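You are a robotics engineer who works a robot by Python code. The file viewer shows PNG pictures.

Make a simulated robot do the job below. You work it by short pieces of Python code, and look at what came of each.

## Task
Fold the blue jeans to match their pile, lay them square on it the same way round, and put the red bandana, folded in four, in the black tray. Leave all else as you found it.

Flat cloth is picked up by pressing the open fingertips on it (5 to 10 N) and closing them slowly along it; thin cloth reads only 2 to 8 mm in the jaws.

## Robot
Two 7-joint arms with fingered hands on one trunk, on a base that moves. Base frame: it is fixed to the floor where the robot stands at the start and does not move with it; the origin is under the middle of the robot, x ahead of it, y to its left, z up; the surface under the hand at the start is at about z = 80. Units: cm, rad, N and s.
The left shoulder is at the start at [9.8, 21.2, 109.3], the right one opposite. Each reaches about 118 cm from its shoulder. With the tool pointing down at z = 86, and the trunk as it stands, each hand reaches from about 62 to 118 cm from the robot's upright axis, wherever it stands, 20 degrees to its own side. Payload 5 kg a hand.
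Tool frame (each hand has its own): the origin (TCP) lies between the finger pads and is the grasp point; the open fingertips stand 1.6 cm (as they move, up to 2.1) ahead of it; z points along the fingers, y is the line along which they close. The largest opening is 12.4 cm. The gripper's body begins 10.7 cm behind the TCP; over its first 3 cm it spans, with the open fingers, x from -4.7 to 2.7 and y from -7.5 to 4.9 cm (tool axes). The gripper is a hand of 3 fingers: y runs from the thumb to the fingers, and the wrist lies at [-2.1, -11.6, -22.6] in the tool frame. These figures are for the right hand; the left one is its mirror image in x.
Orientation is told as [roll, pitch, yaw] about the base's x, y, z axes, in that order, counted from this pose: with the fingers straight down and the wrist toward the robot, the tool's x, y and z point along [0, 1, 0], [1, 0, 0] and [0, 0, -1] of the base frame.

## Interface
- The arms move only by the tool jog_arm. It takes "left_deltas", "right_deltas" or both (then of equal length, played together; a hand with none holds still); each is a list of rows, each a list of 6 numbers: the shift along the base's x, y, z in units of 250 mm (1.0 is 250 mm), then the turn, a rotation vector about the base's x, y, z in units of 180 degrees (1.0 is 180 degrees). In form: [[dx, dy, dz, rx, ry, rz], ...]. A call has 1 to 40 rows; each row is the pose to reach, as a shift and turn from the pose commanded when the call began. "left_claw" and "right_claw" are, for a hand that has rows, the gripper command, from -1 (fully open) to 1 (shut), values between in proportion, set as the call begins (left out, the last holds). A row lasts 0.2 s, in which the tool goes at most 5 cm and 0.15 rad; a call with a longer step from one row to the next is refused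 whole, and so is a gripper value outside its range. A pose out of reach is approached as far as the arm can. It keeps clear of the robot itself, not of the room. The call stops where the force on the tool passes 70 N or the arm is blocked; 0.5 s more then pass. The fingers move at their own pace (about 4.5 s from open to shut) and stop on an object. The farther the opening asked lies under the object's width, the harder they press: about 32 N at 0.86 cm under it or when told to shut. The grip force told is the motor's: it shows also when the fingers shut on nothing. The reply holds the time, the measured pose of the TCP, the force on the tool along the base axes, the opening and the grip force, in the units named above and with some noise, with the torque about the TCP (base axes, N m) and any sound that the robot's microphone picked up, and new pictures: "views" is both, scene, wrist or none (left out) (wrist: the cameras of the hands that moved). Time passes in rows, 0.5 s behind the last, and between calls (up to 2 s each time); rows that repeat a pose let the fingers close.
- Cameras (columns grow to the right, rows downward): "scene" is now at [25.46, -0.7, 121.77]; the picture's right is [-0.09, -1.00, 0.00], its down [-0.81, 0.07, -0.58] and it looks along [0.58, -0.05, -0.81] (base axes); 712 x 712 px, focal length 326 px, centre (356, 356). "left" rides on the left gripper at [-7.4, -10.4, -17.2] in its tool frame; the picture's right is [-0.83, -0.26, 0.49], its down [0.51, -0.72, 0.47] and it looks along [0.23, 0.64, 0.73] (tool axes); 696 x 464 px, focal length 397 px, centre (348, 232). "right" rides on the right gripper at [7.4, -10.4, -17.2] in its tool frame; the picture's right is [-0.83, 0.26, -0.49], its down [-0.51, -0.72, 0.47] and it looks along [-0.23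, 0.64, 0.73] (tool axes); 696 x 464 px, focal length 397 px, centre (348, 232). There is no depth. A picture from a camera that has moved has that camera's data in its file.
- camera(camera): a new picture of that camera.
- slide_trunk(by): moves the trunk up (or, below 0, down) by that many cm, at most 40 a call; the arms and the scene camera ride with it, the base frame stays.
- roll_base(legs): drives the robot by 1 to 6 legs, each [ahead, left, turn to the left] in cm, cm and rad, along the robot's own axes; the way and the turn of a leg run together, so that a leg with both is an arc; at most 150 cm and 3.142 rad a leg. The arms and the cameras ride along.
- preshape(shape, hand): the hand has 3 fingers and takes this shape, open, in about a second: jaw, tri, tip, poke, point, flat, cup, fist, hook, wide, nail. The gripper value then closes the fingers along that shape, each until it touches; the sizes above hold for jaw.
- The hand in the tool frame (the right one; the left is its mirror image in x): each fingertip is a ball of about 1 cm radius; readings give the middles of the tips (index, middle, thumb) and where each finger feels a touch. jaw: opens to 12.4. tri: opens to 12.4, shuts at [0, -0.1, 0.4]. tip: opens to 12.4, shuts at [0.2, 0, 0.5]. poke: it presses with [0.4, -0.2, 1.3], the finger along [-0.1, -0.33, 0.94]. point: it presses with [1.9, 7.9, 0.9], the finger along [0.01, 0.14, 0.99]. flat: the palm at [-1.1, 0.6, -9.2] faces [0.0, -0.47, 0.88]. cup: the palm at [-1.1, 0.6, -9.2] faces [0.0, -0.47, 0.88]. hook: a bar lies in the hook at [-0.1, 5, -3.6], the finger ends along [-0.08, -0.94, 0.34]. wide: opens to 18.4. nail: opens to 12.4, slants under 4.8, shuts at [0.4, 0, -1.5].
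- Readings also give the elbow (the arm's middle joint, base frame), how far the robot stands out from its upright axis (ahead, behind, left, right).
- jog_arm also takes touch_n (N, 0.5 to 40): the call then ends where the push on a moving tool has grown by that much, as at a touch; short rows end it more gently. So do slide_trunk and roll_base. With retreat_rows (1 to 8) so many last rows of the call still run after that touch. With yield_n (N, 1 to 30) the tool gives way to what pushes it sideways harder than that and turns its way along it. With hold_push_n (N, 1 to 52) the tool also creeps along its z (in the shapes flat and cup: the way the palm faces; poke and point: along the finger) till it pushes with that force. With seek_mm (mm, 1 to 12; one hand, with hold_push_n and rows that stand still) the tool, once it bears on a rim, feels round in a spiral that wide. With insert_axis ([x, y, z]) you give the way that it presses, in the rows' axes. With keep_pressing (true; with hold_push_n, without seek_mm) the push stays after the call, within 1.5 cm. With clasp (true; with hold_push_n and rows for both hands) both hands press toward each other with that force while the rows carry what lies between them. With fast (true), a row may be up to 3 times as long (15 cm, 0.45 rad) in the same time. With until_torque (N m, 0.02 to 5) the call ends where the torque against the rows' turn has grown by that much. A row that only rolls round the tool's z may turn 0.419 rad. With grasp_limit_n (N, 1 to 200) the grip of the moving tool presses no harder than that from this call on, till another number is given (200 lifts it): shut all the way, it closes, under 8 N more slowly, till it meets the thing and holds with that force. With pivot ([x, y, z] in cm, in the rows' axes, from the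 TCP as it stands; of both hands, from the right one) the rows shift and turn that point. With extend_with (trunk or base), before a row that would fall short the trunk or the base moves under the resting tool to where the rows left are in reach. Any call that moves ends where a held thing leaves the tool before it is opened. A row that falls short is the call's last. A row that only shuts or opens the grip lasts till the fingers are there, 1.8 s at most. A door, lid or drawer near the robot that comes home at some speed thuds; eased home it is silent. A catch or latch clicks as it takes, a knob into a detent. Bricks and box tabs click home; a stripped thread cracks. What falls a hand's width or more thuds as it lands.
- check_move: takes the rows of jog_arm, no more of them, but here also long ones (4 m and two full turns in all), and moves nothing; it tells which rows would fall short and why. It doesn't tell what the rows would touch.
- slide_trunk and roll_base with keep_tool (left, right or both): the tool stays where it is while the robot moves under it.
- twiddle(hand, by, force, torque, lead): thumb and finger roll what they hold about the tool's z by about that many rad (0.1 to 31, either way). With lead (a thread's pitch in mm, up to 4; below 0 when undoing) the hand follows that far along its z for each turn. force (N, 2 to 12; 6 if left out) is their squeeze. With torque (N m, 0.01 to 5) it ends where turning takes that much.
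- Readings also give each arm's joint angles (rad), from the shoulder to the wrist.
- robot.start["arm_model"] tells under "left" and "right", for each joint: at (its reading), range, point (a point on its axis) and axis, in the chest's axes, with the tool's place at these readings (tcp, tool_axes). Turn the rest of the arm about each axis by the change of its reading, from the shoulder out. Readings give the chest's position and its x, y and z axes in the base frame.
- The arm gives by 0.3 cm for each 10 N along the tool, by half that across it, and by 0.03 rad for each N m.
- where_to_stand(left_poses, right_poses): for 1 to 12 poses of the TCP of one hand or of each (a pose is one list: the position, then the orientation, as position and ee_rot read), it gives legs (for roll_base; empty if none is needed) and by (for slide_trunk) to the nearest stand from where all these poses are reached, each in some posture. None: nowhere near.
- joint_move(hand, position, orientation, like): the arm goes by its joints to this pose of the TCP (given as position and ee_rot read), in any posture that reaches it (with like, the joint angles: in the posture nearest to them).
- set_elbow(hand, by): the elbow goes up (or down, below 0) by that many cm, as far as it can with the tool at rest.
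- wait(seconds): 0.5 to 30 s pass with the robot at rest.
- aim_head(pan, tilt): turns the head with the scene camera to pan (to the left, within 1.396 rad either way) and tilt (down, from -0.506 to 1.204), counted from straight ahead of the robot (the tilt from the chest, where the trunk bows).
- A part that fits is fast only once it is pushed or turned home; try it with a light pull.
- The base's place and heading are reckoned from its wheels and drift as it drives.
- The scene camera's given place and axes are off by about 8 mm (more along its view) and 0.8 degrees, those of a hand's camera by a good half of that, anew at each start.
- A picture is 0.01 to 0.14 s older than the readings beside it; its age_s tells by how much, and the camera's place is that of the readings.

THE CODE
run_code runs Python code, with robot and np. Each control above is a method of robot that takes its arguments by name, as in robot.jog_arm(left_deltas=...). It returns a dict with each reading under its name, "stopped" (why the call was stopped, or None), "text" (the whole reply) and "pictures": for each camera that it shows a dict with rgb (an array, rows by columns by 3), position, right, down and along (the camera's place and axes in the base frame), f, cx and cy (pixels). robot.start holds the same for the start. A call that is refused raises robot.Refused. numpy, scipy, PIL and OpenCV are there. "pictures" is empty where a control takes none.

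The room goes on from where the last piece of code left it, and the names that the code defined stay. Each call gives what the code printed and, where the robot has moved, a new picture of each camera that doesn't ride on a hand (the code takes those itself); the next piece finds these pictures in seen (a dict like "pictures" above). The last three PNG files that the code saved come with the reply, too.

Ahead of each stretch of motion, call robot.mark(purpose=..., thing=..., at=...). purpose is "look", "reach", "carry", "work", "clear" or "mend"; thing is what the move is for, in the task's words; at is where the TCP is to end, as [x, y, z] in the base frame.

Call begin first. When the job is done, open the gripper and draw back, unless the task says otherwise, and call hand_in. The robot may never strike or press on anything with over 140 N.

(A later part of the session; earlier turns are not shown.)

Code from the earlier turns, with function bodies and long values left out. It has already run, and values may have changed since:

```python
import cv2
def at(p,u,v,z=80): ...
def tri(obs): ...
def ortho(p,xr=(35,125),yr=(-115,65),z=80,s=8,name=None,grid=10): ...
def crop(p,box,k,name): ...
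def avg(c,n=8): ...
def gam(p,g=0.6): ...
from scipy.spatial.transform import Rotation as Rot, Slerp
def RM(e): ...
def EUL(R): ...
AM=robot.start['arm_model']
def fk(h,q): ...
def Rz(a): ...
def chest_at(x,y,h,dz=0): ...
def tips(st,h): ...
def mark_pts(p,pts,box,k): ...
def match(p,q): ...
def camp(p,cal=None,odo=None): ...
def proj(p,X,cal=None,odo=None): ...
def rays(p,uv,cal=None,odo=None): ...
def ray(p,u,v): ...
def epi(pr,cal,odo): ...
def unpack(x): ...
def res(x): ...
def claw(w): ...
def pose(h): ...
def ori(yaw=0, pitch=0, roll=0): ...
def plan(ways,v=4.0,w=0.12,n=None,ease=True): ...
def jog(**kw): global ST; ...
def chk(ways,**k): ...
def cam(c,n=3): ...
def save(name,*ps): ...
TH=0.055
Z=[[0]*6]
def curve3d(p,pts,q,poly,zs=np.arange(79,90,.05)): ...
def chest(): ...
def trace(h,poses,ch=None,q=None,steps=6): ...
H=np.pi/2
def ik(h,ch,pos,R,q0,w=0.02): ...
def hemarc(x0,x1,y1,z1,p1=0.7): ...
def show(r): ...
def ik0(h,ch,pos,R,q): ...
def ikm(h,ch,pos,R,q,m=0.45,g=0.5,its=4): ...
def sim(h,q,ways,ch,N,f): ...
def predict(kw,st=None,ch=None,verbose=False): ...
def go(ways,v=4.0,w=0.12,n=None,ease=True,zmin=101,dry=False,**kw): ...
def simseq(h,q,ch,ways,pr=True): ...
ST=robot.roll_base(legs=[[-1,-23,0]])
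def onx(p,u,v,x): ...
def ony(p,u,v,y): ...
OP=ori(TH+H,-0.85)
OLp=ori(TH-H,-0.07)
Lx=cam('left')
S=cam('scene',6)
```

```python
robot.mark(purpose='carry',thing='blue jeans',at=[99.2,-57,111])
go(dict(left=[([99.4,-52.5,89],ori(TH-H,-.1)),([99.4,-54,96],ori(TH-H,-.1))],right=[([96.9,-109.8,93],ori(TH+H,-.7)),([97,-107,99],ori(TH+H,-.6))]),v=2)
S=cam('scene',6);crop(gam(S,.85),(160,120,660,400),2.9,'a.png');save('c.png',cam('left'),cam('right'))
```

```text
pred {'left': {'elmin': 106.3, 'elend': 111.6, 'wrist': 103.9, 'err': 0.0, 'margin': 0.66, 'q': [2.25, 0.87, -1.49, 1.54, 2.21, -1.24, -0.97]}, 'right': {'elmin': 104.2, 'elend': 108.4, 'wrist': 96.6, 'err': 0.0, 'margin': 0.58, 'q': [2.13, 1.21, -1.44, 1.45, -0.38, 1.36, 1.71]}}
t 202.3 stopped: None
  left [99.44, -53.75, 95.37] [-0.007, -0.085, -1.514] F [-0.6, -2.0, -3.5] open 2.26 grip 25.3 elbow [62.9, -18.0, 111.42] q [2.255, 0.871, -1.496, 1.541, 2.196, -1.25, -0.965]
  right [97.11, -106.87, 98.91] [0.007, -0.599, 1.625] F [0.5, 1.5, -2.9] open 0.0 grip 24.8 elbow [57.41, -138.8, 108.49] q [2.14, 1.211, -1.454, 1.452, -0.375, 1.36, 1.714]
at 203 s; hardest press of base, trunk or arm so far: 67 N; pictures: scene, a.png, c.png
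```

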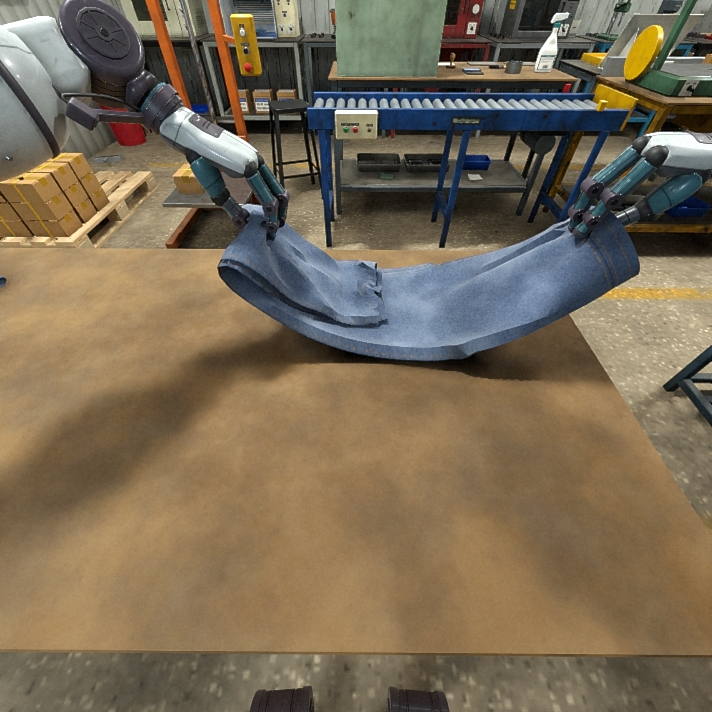

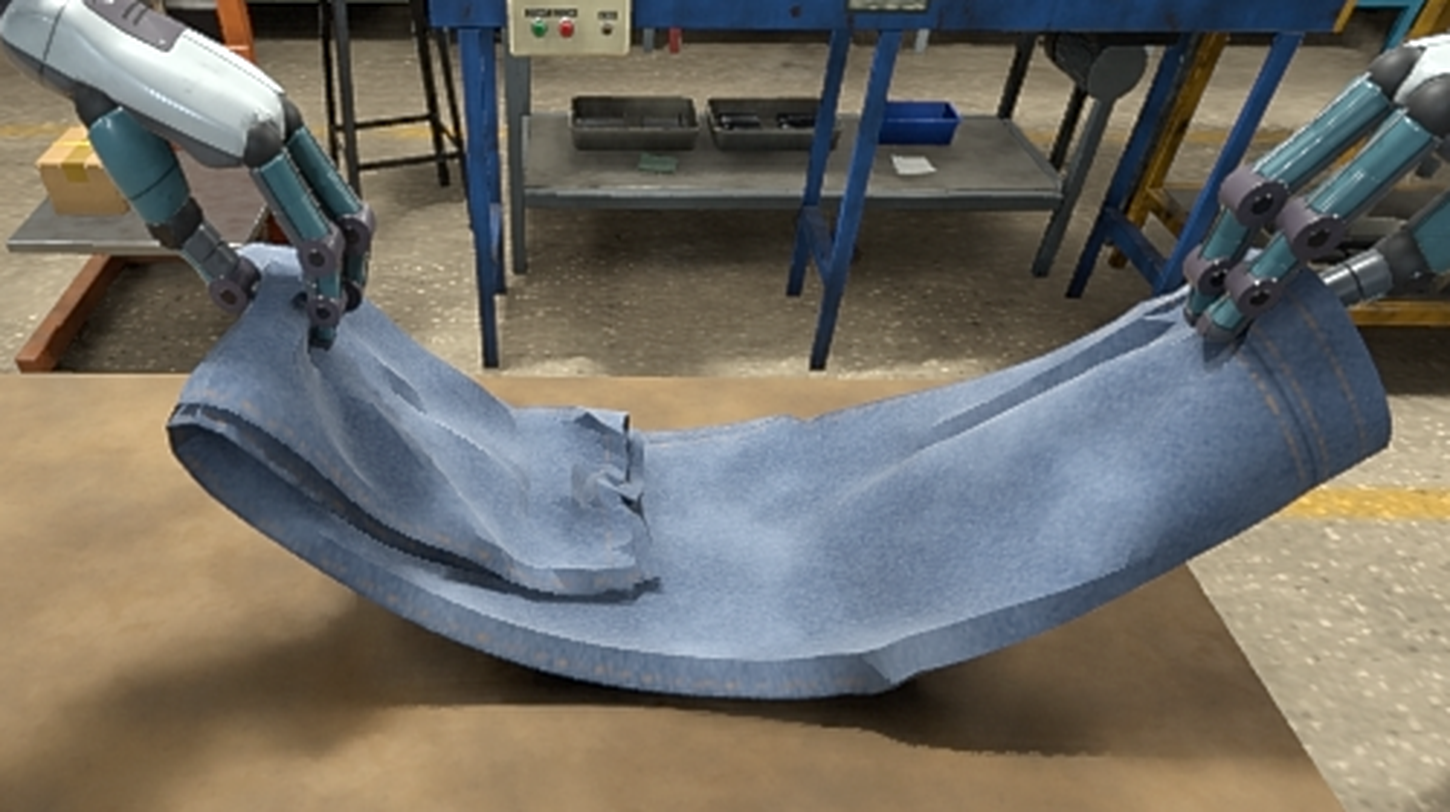

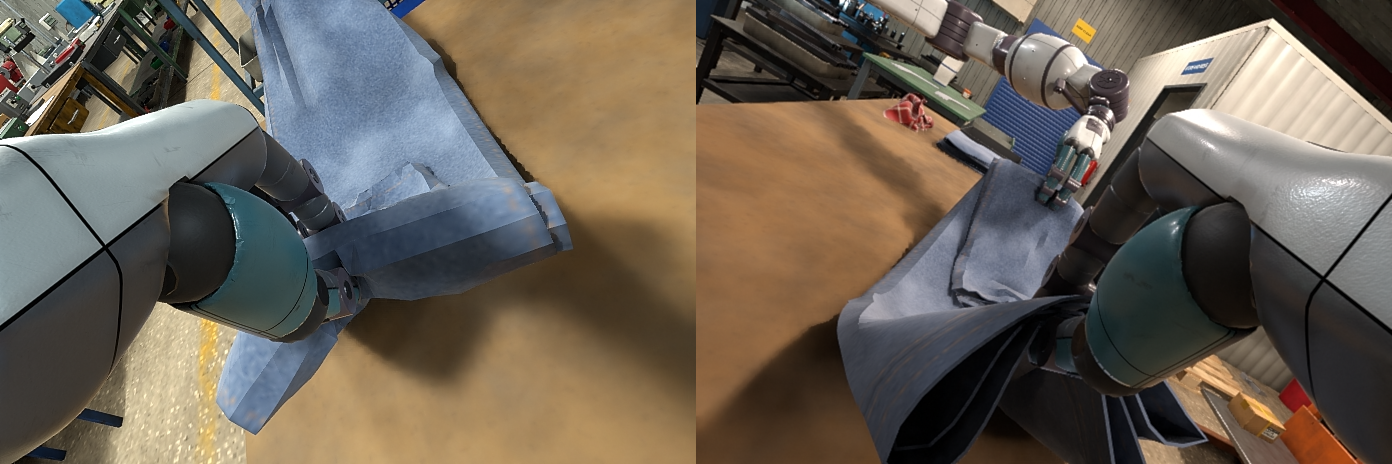

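```python
robot.mark(purpose='carry',thing='blue jeans',at=[97,15,110])
go(dict(left=[([99.3,-55.5,110],ori(TH-H,-.1))],right=[([97,-104,112],ori(TH+H,-.5))]),v=2.5)
ST=robot.roll_base(legs=[[-8,132,0]]);show(ST);print(ST['robot x, y, heading'])
SA=cam('scene',4)
```

```text
pred {'left': {'elmin': 111.7, 'elend': 117.5, 'wrist': 117.5, 'err': 0.0, 'margin': 0.55, 'q': [2.42, 0.8, -1.44, 1.46, 2.27, -1.39, -0.86]}, 'right': {'elmin': 108.7, 'elend': 113.2, 'wrist': 111.7, 'err': 0.0, 'margin': 0.6, 'q': [2.35, 1.15, -1.42, 1.45, -0.48, 1.41, 1.98]}}
t 205.0 stopped: None
  left [99.34, -55.54, 109.97] [0.004, -0.101, -1.522] F [-0.5, -1.9, -3.8] open 2.2 grip 24.4 elbow [64.4, -20.21, 117.48] q [2.417, 0.803, -1.436, 1.456, 2.267, -1.389, -0.869]
  right [96.97, -104.0, 111.94] [0.0, -0.499, 1.623] F [0.5, 1.3, -3.1] open 0.0 grip 24.8 elbow [59.59, -137.31, 113.5] q [2.365, 1.148, -1.44, 1.457, -0.471, 1.405, 1.976]
t 217.2 stopped: None
  left [82.95, 77.24, 109.98] [0.002, -0.103, -1.527] F [-0.5, -1.7, -3.9] open 2.2 grip 25.4 elbow [48.09, 112.59, 117.49] q [2.417, 0.805, -1.436, 1.456, 2.267, -1.389, -0.869]
  right [80.45, 28.73, 111.87] [0.002, -0.498, 1.618] F [0.3, 1.7, -3.2] open 0.0 grip 24.8 elbow [42.9, -4.39, 113.49] q [2.363, 1.148, -1.44, 1.457, -0.471, 1.405, 1.976]
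[6.85, 57.03, 0.062]
at 219 s; hardest press of base, trunk or arm so far: 67 N; pictures: scene
```

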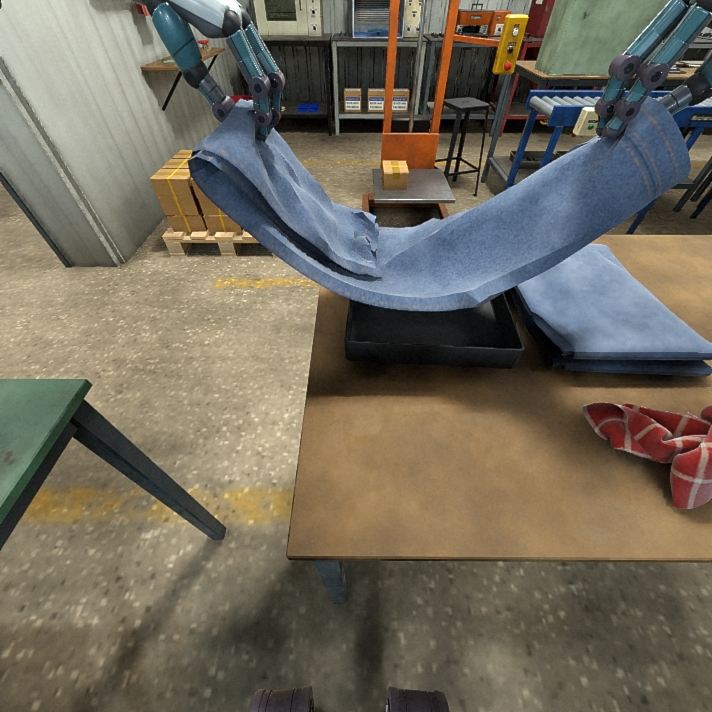

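```python
print('green foot',at(SA,220,538,0),'brown foot',at(SA,340,602,0))
for z in(75,80,90): print(z,at(SA,88,380,z),at(SA,0,515,z),at(SA,0,380,z))
print('brown corner',at(SA,287,556,79.7),at(SA,320,290,79.7),at(SA,711,559,79.7))
ortho(SA,name='a.png',yr=(-15,115),xr=(30,125),z=85,s=10,grid=5)
save('c.png',cam('left'),cam('right'))
crop(gam(SA,.85),(480,220,712,520),4.5,'b.png')
```

```text
green foot [ 55.73 104.31   0.  ] brown foot [41.12 62.43  0.  ]
75 [ 65.03 108.75  75.  ] [ 41.99 106.79  75.  ] [ 63.98 124.79  75.  ]
80 [ 61.58 103.43  80.  ] [ 40.93 101.68  80.  ] [ 60.63 117.81  80.  ]
90 [54.67 92.81 90.  ] [38.81 91.46 90.  ] [ 53.95 103.85  90.  ]
brown corner [38.91 65.76 79.7 ] [88.42 68.67 79.7 ] [41.72 17.17 79.7 ]
at 219 s; hardest press of base, trunk or arm so far: 67 N; pictures: a.png, c.png, b.png
```

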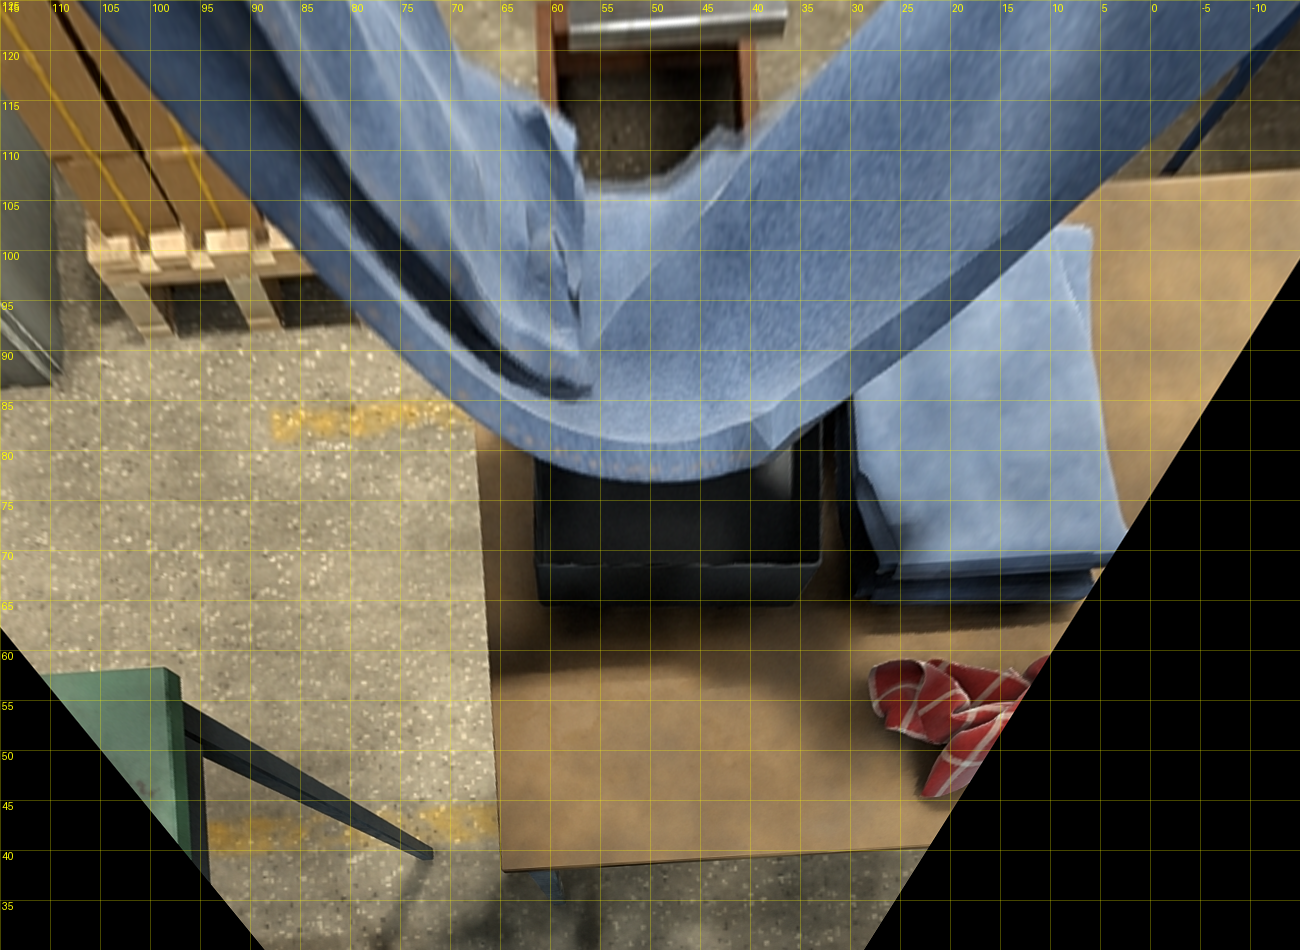

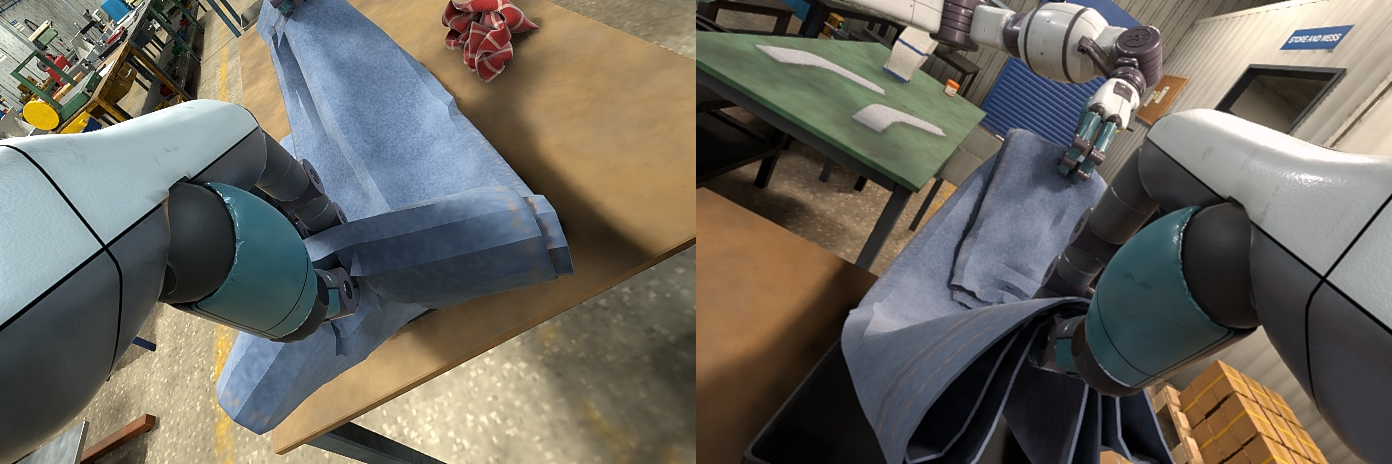

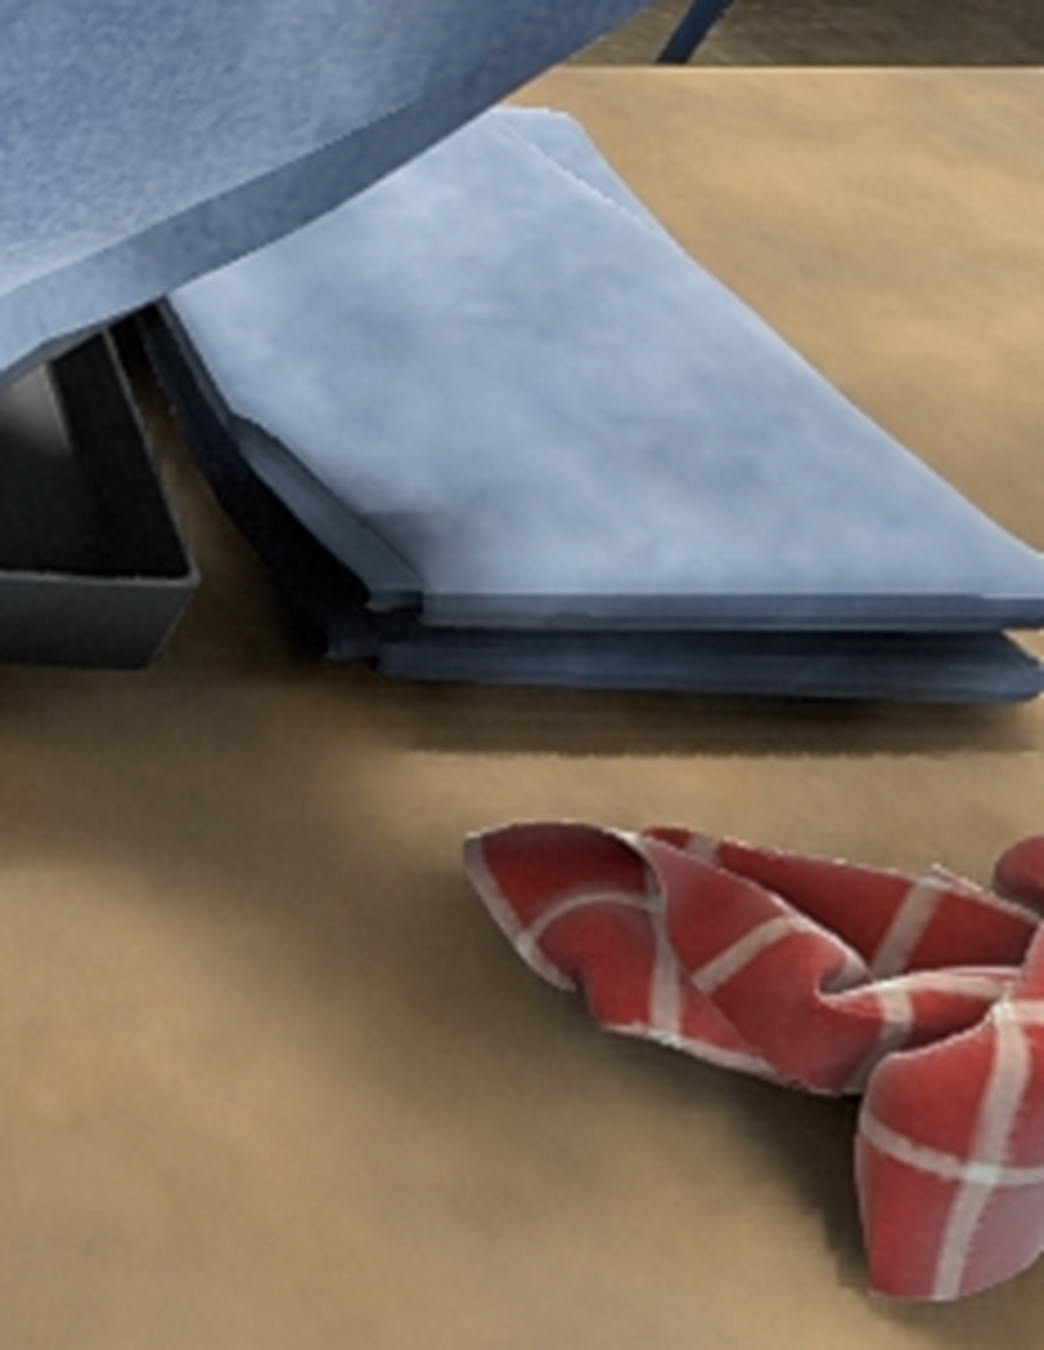

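```python
import itertools,time
AX={h:np.array(AM[h]['axis'])/np.linalg.norm(AM[h]['axis'],axis=1)[:,None] for h in AM};PT={h:np.array(AM[h]['point']) for h in AM};Q0_={h:np.array(AM[h]['at']) for h in AM};RG={h:np.array(AM[h]['range']) for h in AM}
def rodr(a,t):
    K=np.array([[0,-a[2],a[1]],[a[2],0,-a[0]],[-a[1],a[0],0]]);return np.eye(3)+np.sin(t)*K+(1-np.cos(t))*K@K
def fkj(h,q):
    R=np.eye(3);t=np.zeros(3);pts=[];ax=[]
    for a,p,d in zip(AX[h],PT[h],q-Q0_[h]):
        pts.append(R@p+t);ax.append(R@a);Ri=rodr(a,d);t=t+R@(p-Ri@p);R=R@Ri
    P=R@np.array(AM[h]['tcp'])+t;pts=np.array(pts);ax=np.array(ax)
    return P,R@np.array(AM[h]['tool_axes']).T,pts,np.vstack([np.cross(ax,P-pts).T,30*ax.T])
def ikm(h,ch,pos,R,q,m=0.35,g=0.4,its=4):
    rg=RG[h]; pc=ch[1].T@(np.array(pos)-ch[0]); Rc=ch[1].T@R; q=np.array(q,float)
    for it in range(its+1):
        p,Rq,_,J=fkj(h,q); e=np.r_[p-pc,30*cv2.Rodrigues(Rq@Rc.T)[0].ravel()]
        if it==its: break
        n=np.linalg.svd(J)[2][-1]
        push=np.maximum(0,m-(q-rg[:,0]))-np.maximum(0,m-(rg[:,1]-q))
        q=np.clip(q-J.T@np.linalg.solve(J@J.T+0.5*np.eye(6),e)+g*n*(n@push)*(it<its-1),rg[:,0]+.02,rg[:,1]-.02)
    return q,np.linalg.norm(e)
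def simall(h,q,ch,ways,step=4.5):
    q=np.array(q,float);rg=RG[h];log=[]
    for k,(p,R) in enumerate(ways):
        pp,Rq,_,_=fkj(h,q);p0=ch[1]@pp+ch[0];Q0=Rot.from_matrix(ch[1]@Rq);Q1=Rot.from_matrix(R);p=np.array(p,float)
        N=int(max(np.linalg.norm(p-p0)/step,(Q1*Q0.inv()).magnitude()/.13))+1;sl=Slerp([0,1],Rot.concatenate([Q0,Q1]))
        for t in np.linspace(0,1,N+1)[1:]:
            q,e=ikm(h,ch,p0+(p-p0)*t,sl(t).as_matrix(),q);pts=fkj(h,q)[2]@ch[1].T+ch[0]
            log.append((k,e,pts[3][2],np.minimum(q-rg[:,0],rg[:,1]-q).min(),pts,q))
    return log
def seqs(lp,rx):
    Ls=[([100,14,110],ori(TH-2*H,lp)),([98.5,14,88],ori(TH-2*H,lp))]
    Rs=[([rx,17.5,114],ori(TH,-.25)),([rx,17.5,111],ori(TH,-.25)),([71,17.8,116],ori(TH,0)),([88,18.6,110],ori(TH,.3)),([98,19.2,91],ori(TH,.6))]
    return Ls,Rs
t0=time.time();out=[]
for bx,by,hd in itertools.product((8,14,20),(30,45,58),(0.06,-.3,-.55,-.8)):
    ch=chest_at(bx,by,hd);Ls,Rs=seqs(0.15,64)
    l=simall('left',ST['left_joint angles'],ch,Ls);r_=simall('right',ST['right_joint angles'],ch,Rs)
    head=Rz(hd)@[20,0,0]+[bx,by,127]
    dh=min(np.linalg.norm(x[4][3]+(x[4][5]-x[4][3])*s-head) for x in r_ for s in(0,.33,.66,1))
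    print(bx,by,hd,'L err %.1f el %.0f m %.2f'%(max(x[1] for x in l),min(x[2] for x in l),min(x[3] for x in l)),l[-1][5].round(1),'| R err %.1f el %.0f m %.2f head %.0f'%(max(x[1] for x in r_),min(x[2] for x in r_),min(x[3] for x in r_),dh))
print(time.time()-t0)
```

```text
8 30 0.06 L err 86.7 el 93 m 0.02 [ 2.2 -0.1 -2.3  1.2  2.  -1.6 -2.2] | R err 42.9 el 92 m 0.02 head 21
8 30 -0.3 L err 14.6 el 116 m 0.02 [ 2.4  0.1 -2.1  0.6  2.4 -1.8 -2.4] | R err 35.3 el 87 m 0.02 head 17
8 30 -0.55 L err 4.9 el 118 m 0.02 [ 2.5  0.6 -2.1  1.   2.4 -1.7 -2.3] | R err 92.7 el 85 m 0.02 head 23
8 30 -0.8 L err 4.0 el 117 m 0.02 [ 2.6  1.  -2.1  1.2  2.3 -1.7 -2.2] | R err 160.3 el 67 m 0.02 head 24
8 45 0.06 L err 71.3 el 90 m 0.02 [ 2.9 -0.4 -1.4  0.1  1.4 -1.9 -3. ] | R err 35.2 el 93 m 0.02 head 38
8 45 -0.3 L err 72.1 el 94 m 0.02 [ 2.2 -0.2 -1.7  0.2  2.1 -1.9 -2.4] | R err 34.9 el 88 m 0.02 head 29
8 45 -0.55 L err 22.7 el 113 m 0.02 [ 2.3  0.2 -1.9  0.4  2.3 -1.9 -2.3] | R err 34.5 el 86 m 0.02 head 29
8 45 -0.8 L err 6.3 el 116 m 0.02 [ 2.4  0.7 -2.   0.9  2.3 -1.7 -2.2] | R err 42.3 el 114 m 0.02 head 26
8 58 0.06 L err 156.6 el 111 m 0.02 [-1.1 -0.4  2.5  2.5  2.8 -1.   3. ] | R err 24.8 el 107 m 0.02 head 49
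8 58 -0.3 L err 139.7 el 95 m 0.02 [-0.9  2.5  1.5  1.   2.1 -1.7 -1.9] | R err 26.9 el 96 m 0.02 head 43
8 58 -0.55 L err 15.0 el 111 m 0.02 [ 2.2 -0.1 -1.5  0.1  1.8 -2.  -2.3] | R err 27.2 el 93 m 0.02 head 38
8 58 -0.8 L err 194.2 el 102 m 0.02 [-1.1 -0.4 -2.5  0.1 -2.8 -2.   3. ] | R err 176.9 el 114 m 0.02 head 29
14 30 0.06 L err 28.1 el 109 m 0.02 [ 2.2 -0.4 -2.   0.1  2.2 -2.  -2.6] | R err 61.9 el 88 m 0.02 head 17
14 30 -0.3 L err 3.1 el 118 m 0.02 [ 2.4  0.3 -2.   1.   2.4 -1.7 -2.2] | R err 39.1 el 90 m 0.02 head 12
14 30 -0.55 L err 1.5 el 118 m 0.02 [ 2.5  0.7 -2.   1.2  2.3 -1.7 -2.1] | R err 36.3 el 86 m 0.02 head 16
14 30 -0.8 L err 2.8 el 116 m 0.02 [ 2.5  1.1 -2.   1.4  2.2 -1.7 -2. ] | R err 43.1 el 114 m 0.02 head 22
14 45 0.06 L err 23.4 el 105 m 0.02 [ 2.1 -0.2 -1.6  0.8  1.7 -1.9 -2. ] | R err 36.6 el 89 m 0.02 head 35
14 45 -0.3 L err 10.8 el 112 m 0.02 [ 2.3 -0.1 -1.9  0.3  2.3 -1.9 -2.3] | R err 37.1 el 93 m 0.02 head 25
14 45 -0.55 L err 4.0 el 116 m 0.02 [ 2.4  0.4 -2.   0.9  2.3 -1.7 -2.1] | R err 36.2 el 88 m 0.02 head 23
14 45 -0.8 L err 2.0 el 116 m 0.02 [ 2.4  0.8 -1.9  1.1  2.2 -1.7 -2. ] | R err 43.7 el 99 m 0.02 head 26
14 58 0.06 L err 135.1 el 98 m 0.02 [-0.9  2.5  1.5  2.1  2.1 -1.4 -1.4] | R err 24.5 el 106 m 0.02 head 47
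14 58 -0.3 L err 51.0 el 112 m 0.02 [ 2.5  0.4 -1.3  1.5  2.2 -1.4 -2.2] | R err 27.4 el 97 m 0.02 head 41
14 58 -0.55 L err 8.9 el 111 m 0.02 [ 2.2 -0.  -1.7  0.2  2.1 -1.9 -2.2] | R err 27.4 el 96 m 0.02 head 37
14 58 -0.8 L err 189.6 el 86 m 0.02 [-1.1 -0.4 -2.5  0.1 -2.8 -2.   3. ] | R err 57.2 el 87 m 0.02 head 29
20 30 0.06 L err 6.9 el 117 m 0.02 [ 2.4 -0.2 -1.9  0.8  2.4 -1.7 -2.2] | R err 53.4 el 113 m 0.02 head 20
20 30 -0.3 L err 0.0 el 118 m 0.04 [ 2.4  0.4 -1.9  1.2  2.3 -1.6 -2. ] | R err 51.6 el 90 m 0.02 head 10
20 30 -0.55 L err 0.0 el 117 m 0.03 [ 2.4  0.8 -1.9  1.4  2.2 -1.6 -1.9] | R err 40.5 el 89 m 0.02 head 8
20 30 -0.8 L err 1.5 el 115 m 0.02 [ 2.5  1.2 -1.9  1.6  2.2 -1.7 -1.9] | R err 37.8 el 85 m 0.02 head 16
20 45 0.06 L err 22.9 el 110 m 0.02 [ 2.2 -0.4 -1.8  0.1  2.2 -2.  -2.4] | R err 36.1 el 110 m 0.02 head 36
20 45 -0.3 L err 3.8 el 116 m 0.02 [ 2.4  0.1 -1.9  0.8  2.4 -1.7 -2.1] | R err 54.3 el 90 m 0.02 head 24
20 45 -0.55 L err 0.0 el 116 m 0.03 [ 2.4  0.5 -1.9  1.1  2.3 -1.6 -1.9] | R err 37.9 el 93 m 0.02 head 20
20 45 -0.8 L err 0.0 el 115 m 0.03 [ 2.4  0.9 -1.8  1.4  2.2 -1.6 -1.8] | R err 36.6 el 87 m 0.02 head 19
20 58 0.06 L err 35.5 el 109 m 0.02 [ 2.2 -0.4 -1.5  0.1  1.9 -2.  -2.5] | R err 20.8 el 109 m 0.02 head 46
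20 58 -0.3 L err 64.2 el 110 m 0.02 [ 2.2 -0.4 -1.7  0.1  2.1 -2.  -2.3] | R err 27.4 el 113 m 0.02 head 39
20 58 -0.55 L err 184.6 el 66 m 0.02 [-1.1 -0.4 -2.5  0.1 -2.8 -2.   3. ] | R err 27.6 el 97 m 0.02 head 35
20 58 -0.8 L err 0.4 el 115 m 0.02 [ 2.4  0.6 -1.8  1.   2.2 -1.6 -1.9] | R err 26.4 el 98 m 0.02 head 33
2.4226691722869873
at 219 s; hardest press of base, trunk or arm so far: 67 N; pictures: none, as the robot has not moved
```

```python
robot.mark(purpose='look',thing='blue jeans',at=ST['left_position'])
ST=robot.aim_head(pan=0.0,tilt=1.2)
SB=cam('scene',4);crop(gam(SB,.7),(100,400,612,712),2.7,'a.png')
ortho(SB,name='b.png',yr=(-10,125),xr=(-40,70),z=0,s=9,grid=10)
```

```text
at 220 s; hardest press of base, trunk or arm so far: 67 N; pictures: scene, a.png, b.png
```

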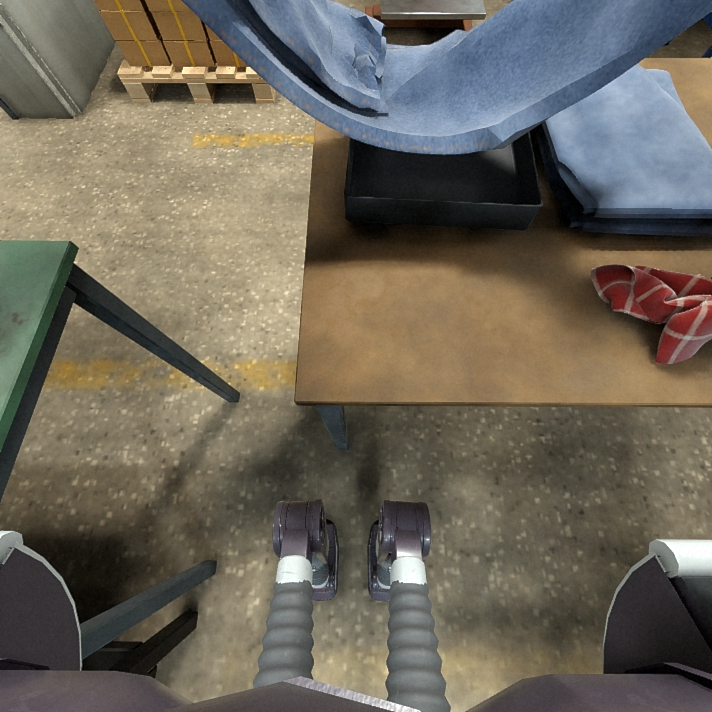

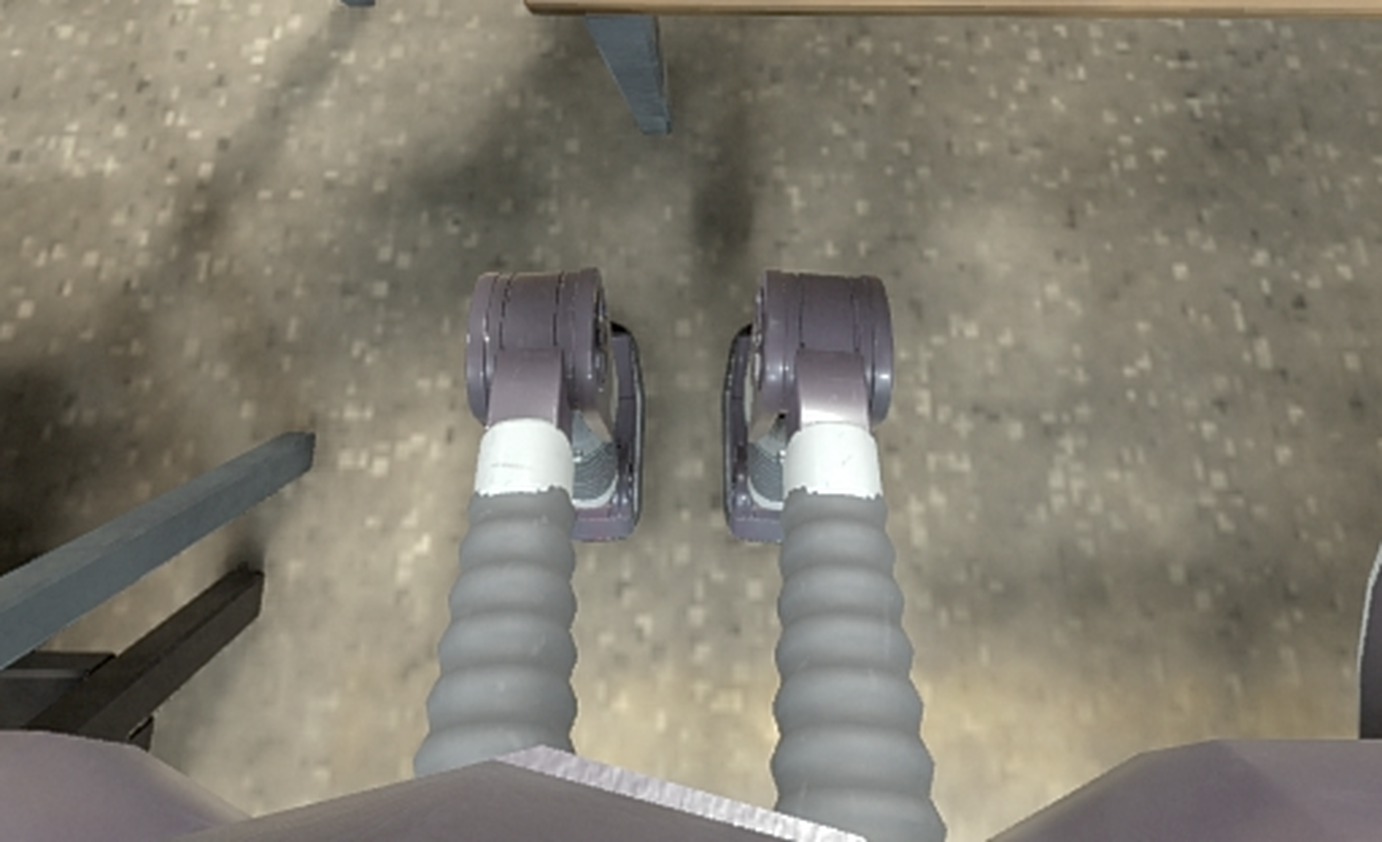

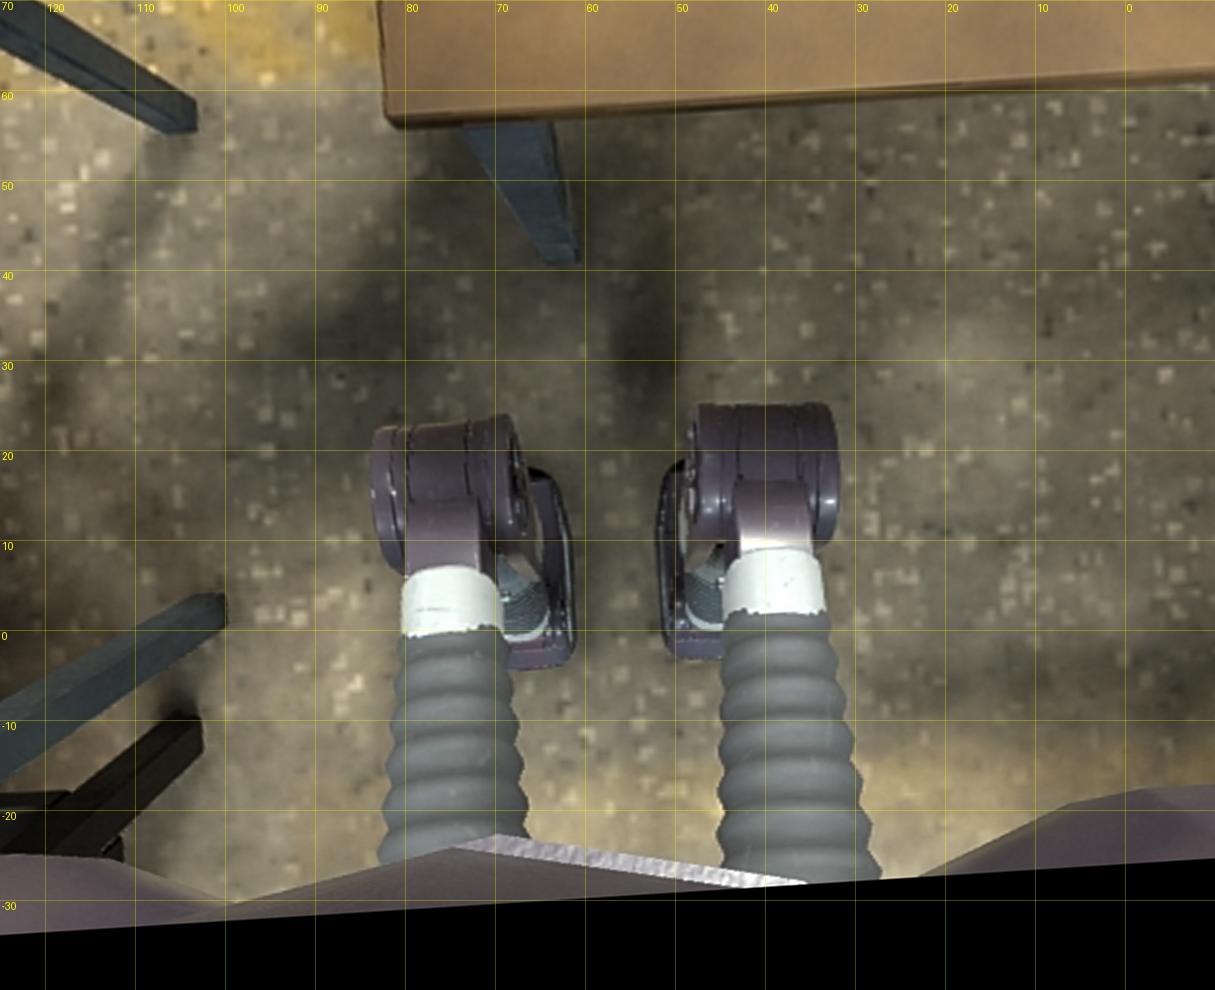

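```python
def rel(ch_new,p,R):
    ch=chest();M=ch_new[1]@ch[1].T;return M@(np.array(p)-ch[0])+ch_new[0],M@R
def turnpath(ch,hd,Lg,Rg,lp,rp,rmid,n=4):
    pl,Rl=rel(ch,*pose('left'));pr,Rr=rel(ch,*pose('right'))
    c0=(pl+pr)/2;c1=(np.array(Lg)+Rg)/2;d0=(pl-pr)/2;d1=(np.array(Lg)-Rg)/2
    a0=np.arctan2(d0[1],d0[0]);a1=np.arctan2(d1[1],d1[0]);Ls=[];Rs=[]
    for i in range(1,n+1):
        s=i/n;a=a0+(a1-a0)*s;rad=np.hypot(*d0[:2])*(1-s)+np.hypot(*d1[:2])*s
        d=np.array([rad*np.cos(a),rad*np.sin(a),d0[2]*(1-s)+d1[2]*s]);c=c0+(c1-c0)*s
        yaw=(hd-0.062+TH)*(1-s)+(TH-H)*s
        Ls.append((c+d,ori(yaw-H,-.1+(lp+.1)*s)));Rs.append((c-d,ori(yaw+H,rmid[i-1])))
    return Ls,Rs
def summ(l): return 'err %.1f el %.0f m %.2f q %s'%(max(x[1] for x in l),min(x[2] for x in l),min(x[3] for x in l),l[-1][5].round(1))
for bx,by,hd in[(20,42,-.5),(18,50,-.75),(16,46,-.6)]:
  ch=chest_at(bx,by,hd)
  for lp in(0.1,0.3):
    Ls,Rs=turnpath(ch,hd,[97,14,108],[64,17.5,118],lp,0,[-.5]*4)
    print(bx,by,hd,'lp',lp,'L',summ(simall('left',ST['left_joint angles'],ch,Ls+[([98.5,14,88],ori(TH-2*H,lp))])))
  for rm in([-.5,-.5,-.4,-.3],[-.8,-1,-1,-1],[-.9,-1.2,-1.2,-1.2],[-1,-1.4,-1.4,-1.3]):
    Ls,Rs=turnpath(ch,hd,[97,14,108],[64,17.5,118],0,0,rm)
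    Rs+=[([64,17.5,116],ori(TH,-.1)),([71,17.8,116],ori(TH,0)),([88,18.6,110],ori(TH,.3)),([98,19.2,91],ori(TH,.6))]
    l=simall('right',ST['right_joint angles'],ch,Rs)
    print('   R',rm,summ(l));
    print('      ',[[x for x in l if x[0]==k][-1][5][4:].round(1).tolist() for k in range(5)])
```

```text
20 42 -0.5 lp 0.1 L err 0.0 el 116 m 0.08 q [ 2.4  0.5 -1.9  1.1  2.3 -1.7 -2. ]
20 42 -0.5 lp 0.3 L err 0.0 el 118 m 0.19 q [ 2.4  0.5 -1.9  1.3  2.1 -1.5 -1.9]
   R [-0.5, -0.5, -0.4, -0.3] err 53.1 el 94 m 0.02 q [ 1.8 -0.3 -0.4  1.  -2.8  2.   3. ]
       [[-0.6, 1.0, 2.3], [-1.0, 0.8, 2.9], [-1.5, 0.9, 3.0], [-2.4, 2.0, 3.0], [-2.8, 2.0, 3.0]]
   R [-0.8, -1, -1, -1] err 28.9 el 108 m 0.02 q [ 2.3  0.  -1.6  1.1  1.7 -1.6  0.5]
       [[-0.3, 0.9, 2.0], [-0.1, 0.3, 1.9], [-0.3, 0.2, 2.2], [0.4, -1.1, 1.7], [1.6, -1.4, 1.1]]
   R [-0.9, -1.2, -1.2, -1.2] err 63.4 el 91 m 0.02 q [ 1.7 -0.4 -0.1  1.1  2.8  2.  -3. ]
       [[-0.1, 0.8, 1.8], [0.7, 0.3, 0.9], [2.8, 0.4, -1.1], [2.8, 1.2, -1.5], [2.8, 2.0, -3.0]]
   R [-1, -1.4, -1.4, -1.3] err 62.7 el 90 m 0.02 q [ 1.7 -0.4 -0.1  1.1  2.8  2.  -3. ]
       [[0.0, 0.8, 1.7], [1.1, 0.6, 0.5], [2.2, 0.6, -0.7], [2.8, 1.2, -1.5], [2.8, 2.0, -3.0]]
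18 50 -0.75 lp 0.1 L err 0.0 el 115 m 0.06 q [ 2.4  0.7 -1.9  1.1  2.3 -1.7 -1.9]
18 50 -0.75 lp 0.3 L err 0.0 el 116 m 0.16 q [ 2.4  0.7 -1.8  1.2  2.1 -1.6 -1.8]
   R [-0.5, -0.5, -0.4, -0.3] err 32.4 el 96 m 0.02 q [ 2.  -0.4 -0.6  0.5 -2.6  1.8  3. ]
       [[-0.6, 1.0, 2.3], [-0.9, 0.7, 2.8], [-1.3, 0.6, 3.0], [-1.7, 1.2, 3.0], [-2.5, 2.0, 3.0]]
   R [-0.8, -1, -1, -1] err 5.2 el 110 m 0.02 q [ 2.3 -0.4 -1.7  0.4  1.8 -1.6  0.1]
       [[-0.3, 0.9, 2.0], [-0.1, 0.3, 1.9], [-0.3, -0.2, 2.2], [0.1, -0.8, 1.9], [1.6, -1.2, 0.8]]
   R [-0.9, -1.2, -1.2, -1.2] err 7.1 el 84 m 0.02 q [ 2.2 -0.4 -1.4  0.4  1.4 -1.6  0.1]
       [[-0.1, 0.9, 1.8], [0.5, 0.4, 1.2], [0.7, -0.3, 0.8], [0.3, -1.0, 0.8], [1.4, -1.7, 0.8]]
   R [-1, -1.4, -1.4, -1.3] err 51.6 el 97 m 0.02 q [ 2.3 -0.4 -1.7  0.4  1.8 -1.6  0.1]
       [[-0.0, 0.8, 1.7], [0.9, 0.5, 0.7], [2.3, 0.3, -0.9], [2.8, 0.9, -1.4], [1.7, -1.0, 0.8]]
16 46 -0.6 lp 0.1 L err 0.0 el 116 m 0.03 q [ 2.4  0.5 -1.9  0.9  2.3 -1.7 -2. ]
16 46 -0.6 lp 0.3 L err 0.0 el 117 m 0.15 q [ 2.4  0.5 -1.9  1.1  2.1 -1.6 -1.9]
   R [-0.5, -0.5, -0.4, -0.3] err 32.6 el 97 m 0.02 q [ 2.  -0.4 -0.5  0.6 -2.7  1.9  3. ]
       [[-0.6, 1.0, 2.3], [-1.0, 0.7, 2.9], [-1.4, 0.7, 3.0], [-2.2, 2.0, 3.0], [-2.8, 2.0, 3.0]]
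   R [-0.8, -1, -1, -1] err 10.3 el 110 m 0.02 q [ 2.3 -0.2 -1.6  0.6  1.7 -1.6  0.2]
       [[-0.3, 0.9, 2.0], [-0.1, 0.3, 1.9], [-0.1, -0.3, 2.0], [0.2, -1.0, 1.8], [1.6, -1.3, 1.0]]
   R [-0.9, -1.2, -1.2, -1.2] err 12.5 el 80 m 0.02 q [ 2.2 -0.2 -1.4  0.6  1.4 -1.7  0.2]
       [[-0.1, 0.8, 1.8], [0.6, 0.3, 1.1], [0.8, -0.5, 0.6], [0.3, -1.2, 0.7], [1.3, -1.8, 0.9]]
   R [-1, -1.4, -1.4, -1.3] err 48.3 el 103 m 0.02 q [ 2.3 -0.2 -1.7  0.6  1.8 -1.5  0.2]
       [[-0.0, 0.8, 1.7], [1.0, 0.5, 0.6], [2.3, 0.5, -0.8], [2.8, 1.1, -1.5], [2.1, -0.9, 0.8]]
at 220 s; hardest press of base, trunk or arm so far: 67 N; pictures: none, as the robot has not moved
```

```python
def legs_to(*goals):
    x,y,h=ST['robot x, y, heading'];L=[]
    for gx,gy,gh in goals:
        t=gh-h;d=Rz(-(h+t/2))[:2,:2]@[gx-x,gy-y];k=(t/2)/np.sin(t/2) if abs(t)>1e-6 else 1
        L.append([float(d[0]*k),float(d[1]*k),float(t)]);x,y,h=gx,gy,gh
    return L
robot.mark(purpose='carry',thing='blue jeans',at=[92,17,110])
ST=robot.roll_base(legs=legs_to((9,45,-.25),(19,45,-.56)));show(ST);print(ST['robot x, y, heading'])
ST=robot.aim_head(pan=0.15,tilt=0.7)
SC=cam('scene',6);ortho(SC,name='a.png',yr=(-15,65),xr=(40,120),z=85,s=13,grid=5)
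save('c.png',cam('left'),cam('right'))
```

```text
t 223.8 stopped: None
  left [92.24, 16.51, 109.99] [0.002, -0.103, -2.155] F [-1.1, -1.4, -3.6] open 2.09 grip 24.7 elbow [85.01, 65.6, 117.48] q [2.416, 0.803, -1.436, 1.456, 2.267, -1.389, -0.867]
  right [61.69, -21.18, 111.84] [0.0, -0.499, 0.991] F [0.8, 0.8, -3.4] open 0.0 grip 25.1 elbow [11.89, -25.9, 113.48] q [2.361, 1.148, -1.44, 1.457, -0.471, 1.403, 1.974]
[18.74, 44.5, -0.57]
at 228 s; hardest press of base, trunk or arm so far: 67 N; pictures: scene, a.png, c.png
```

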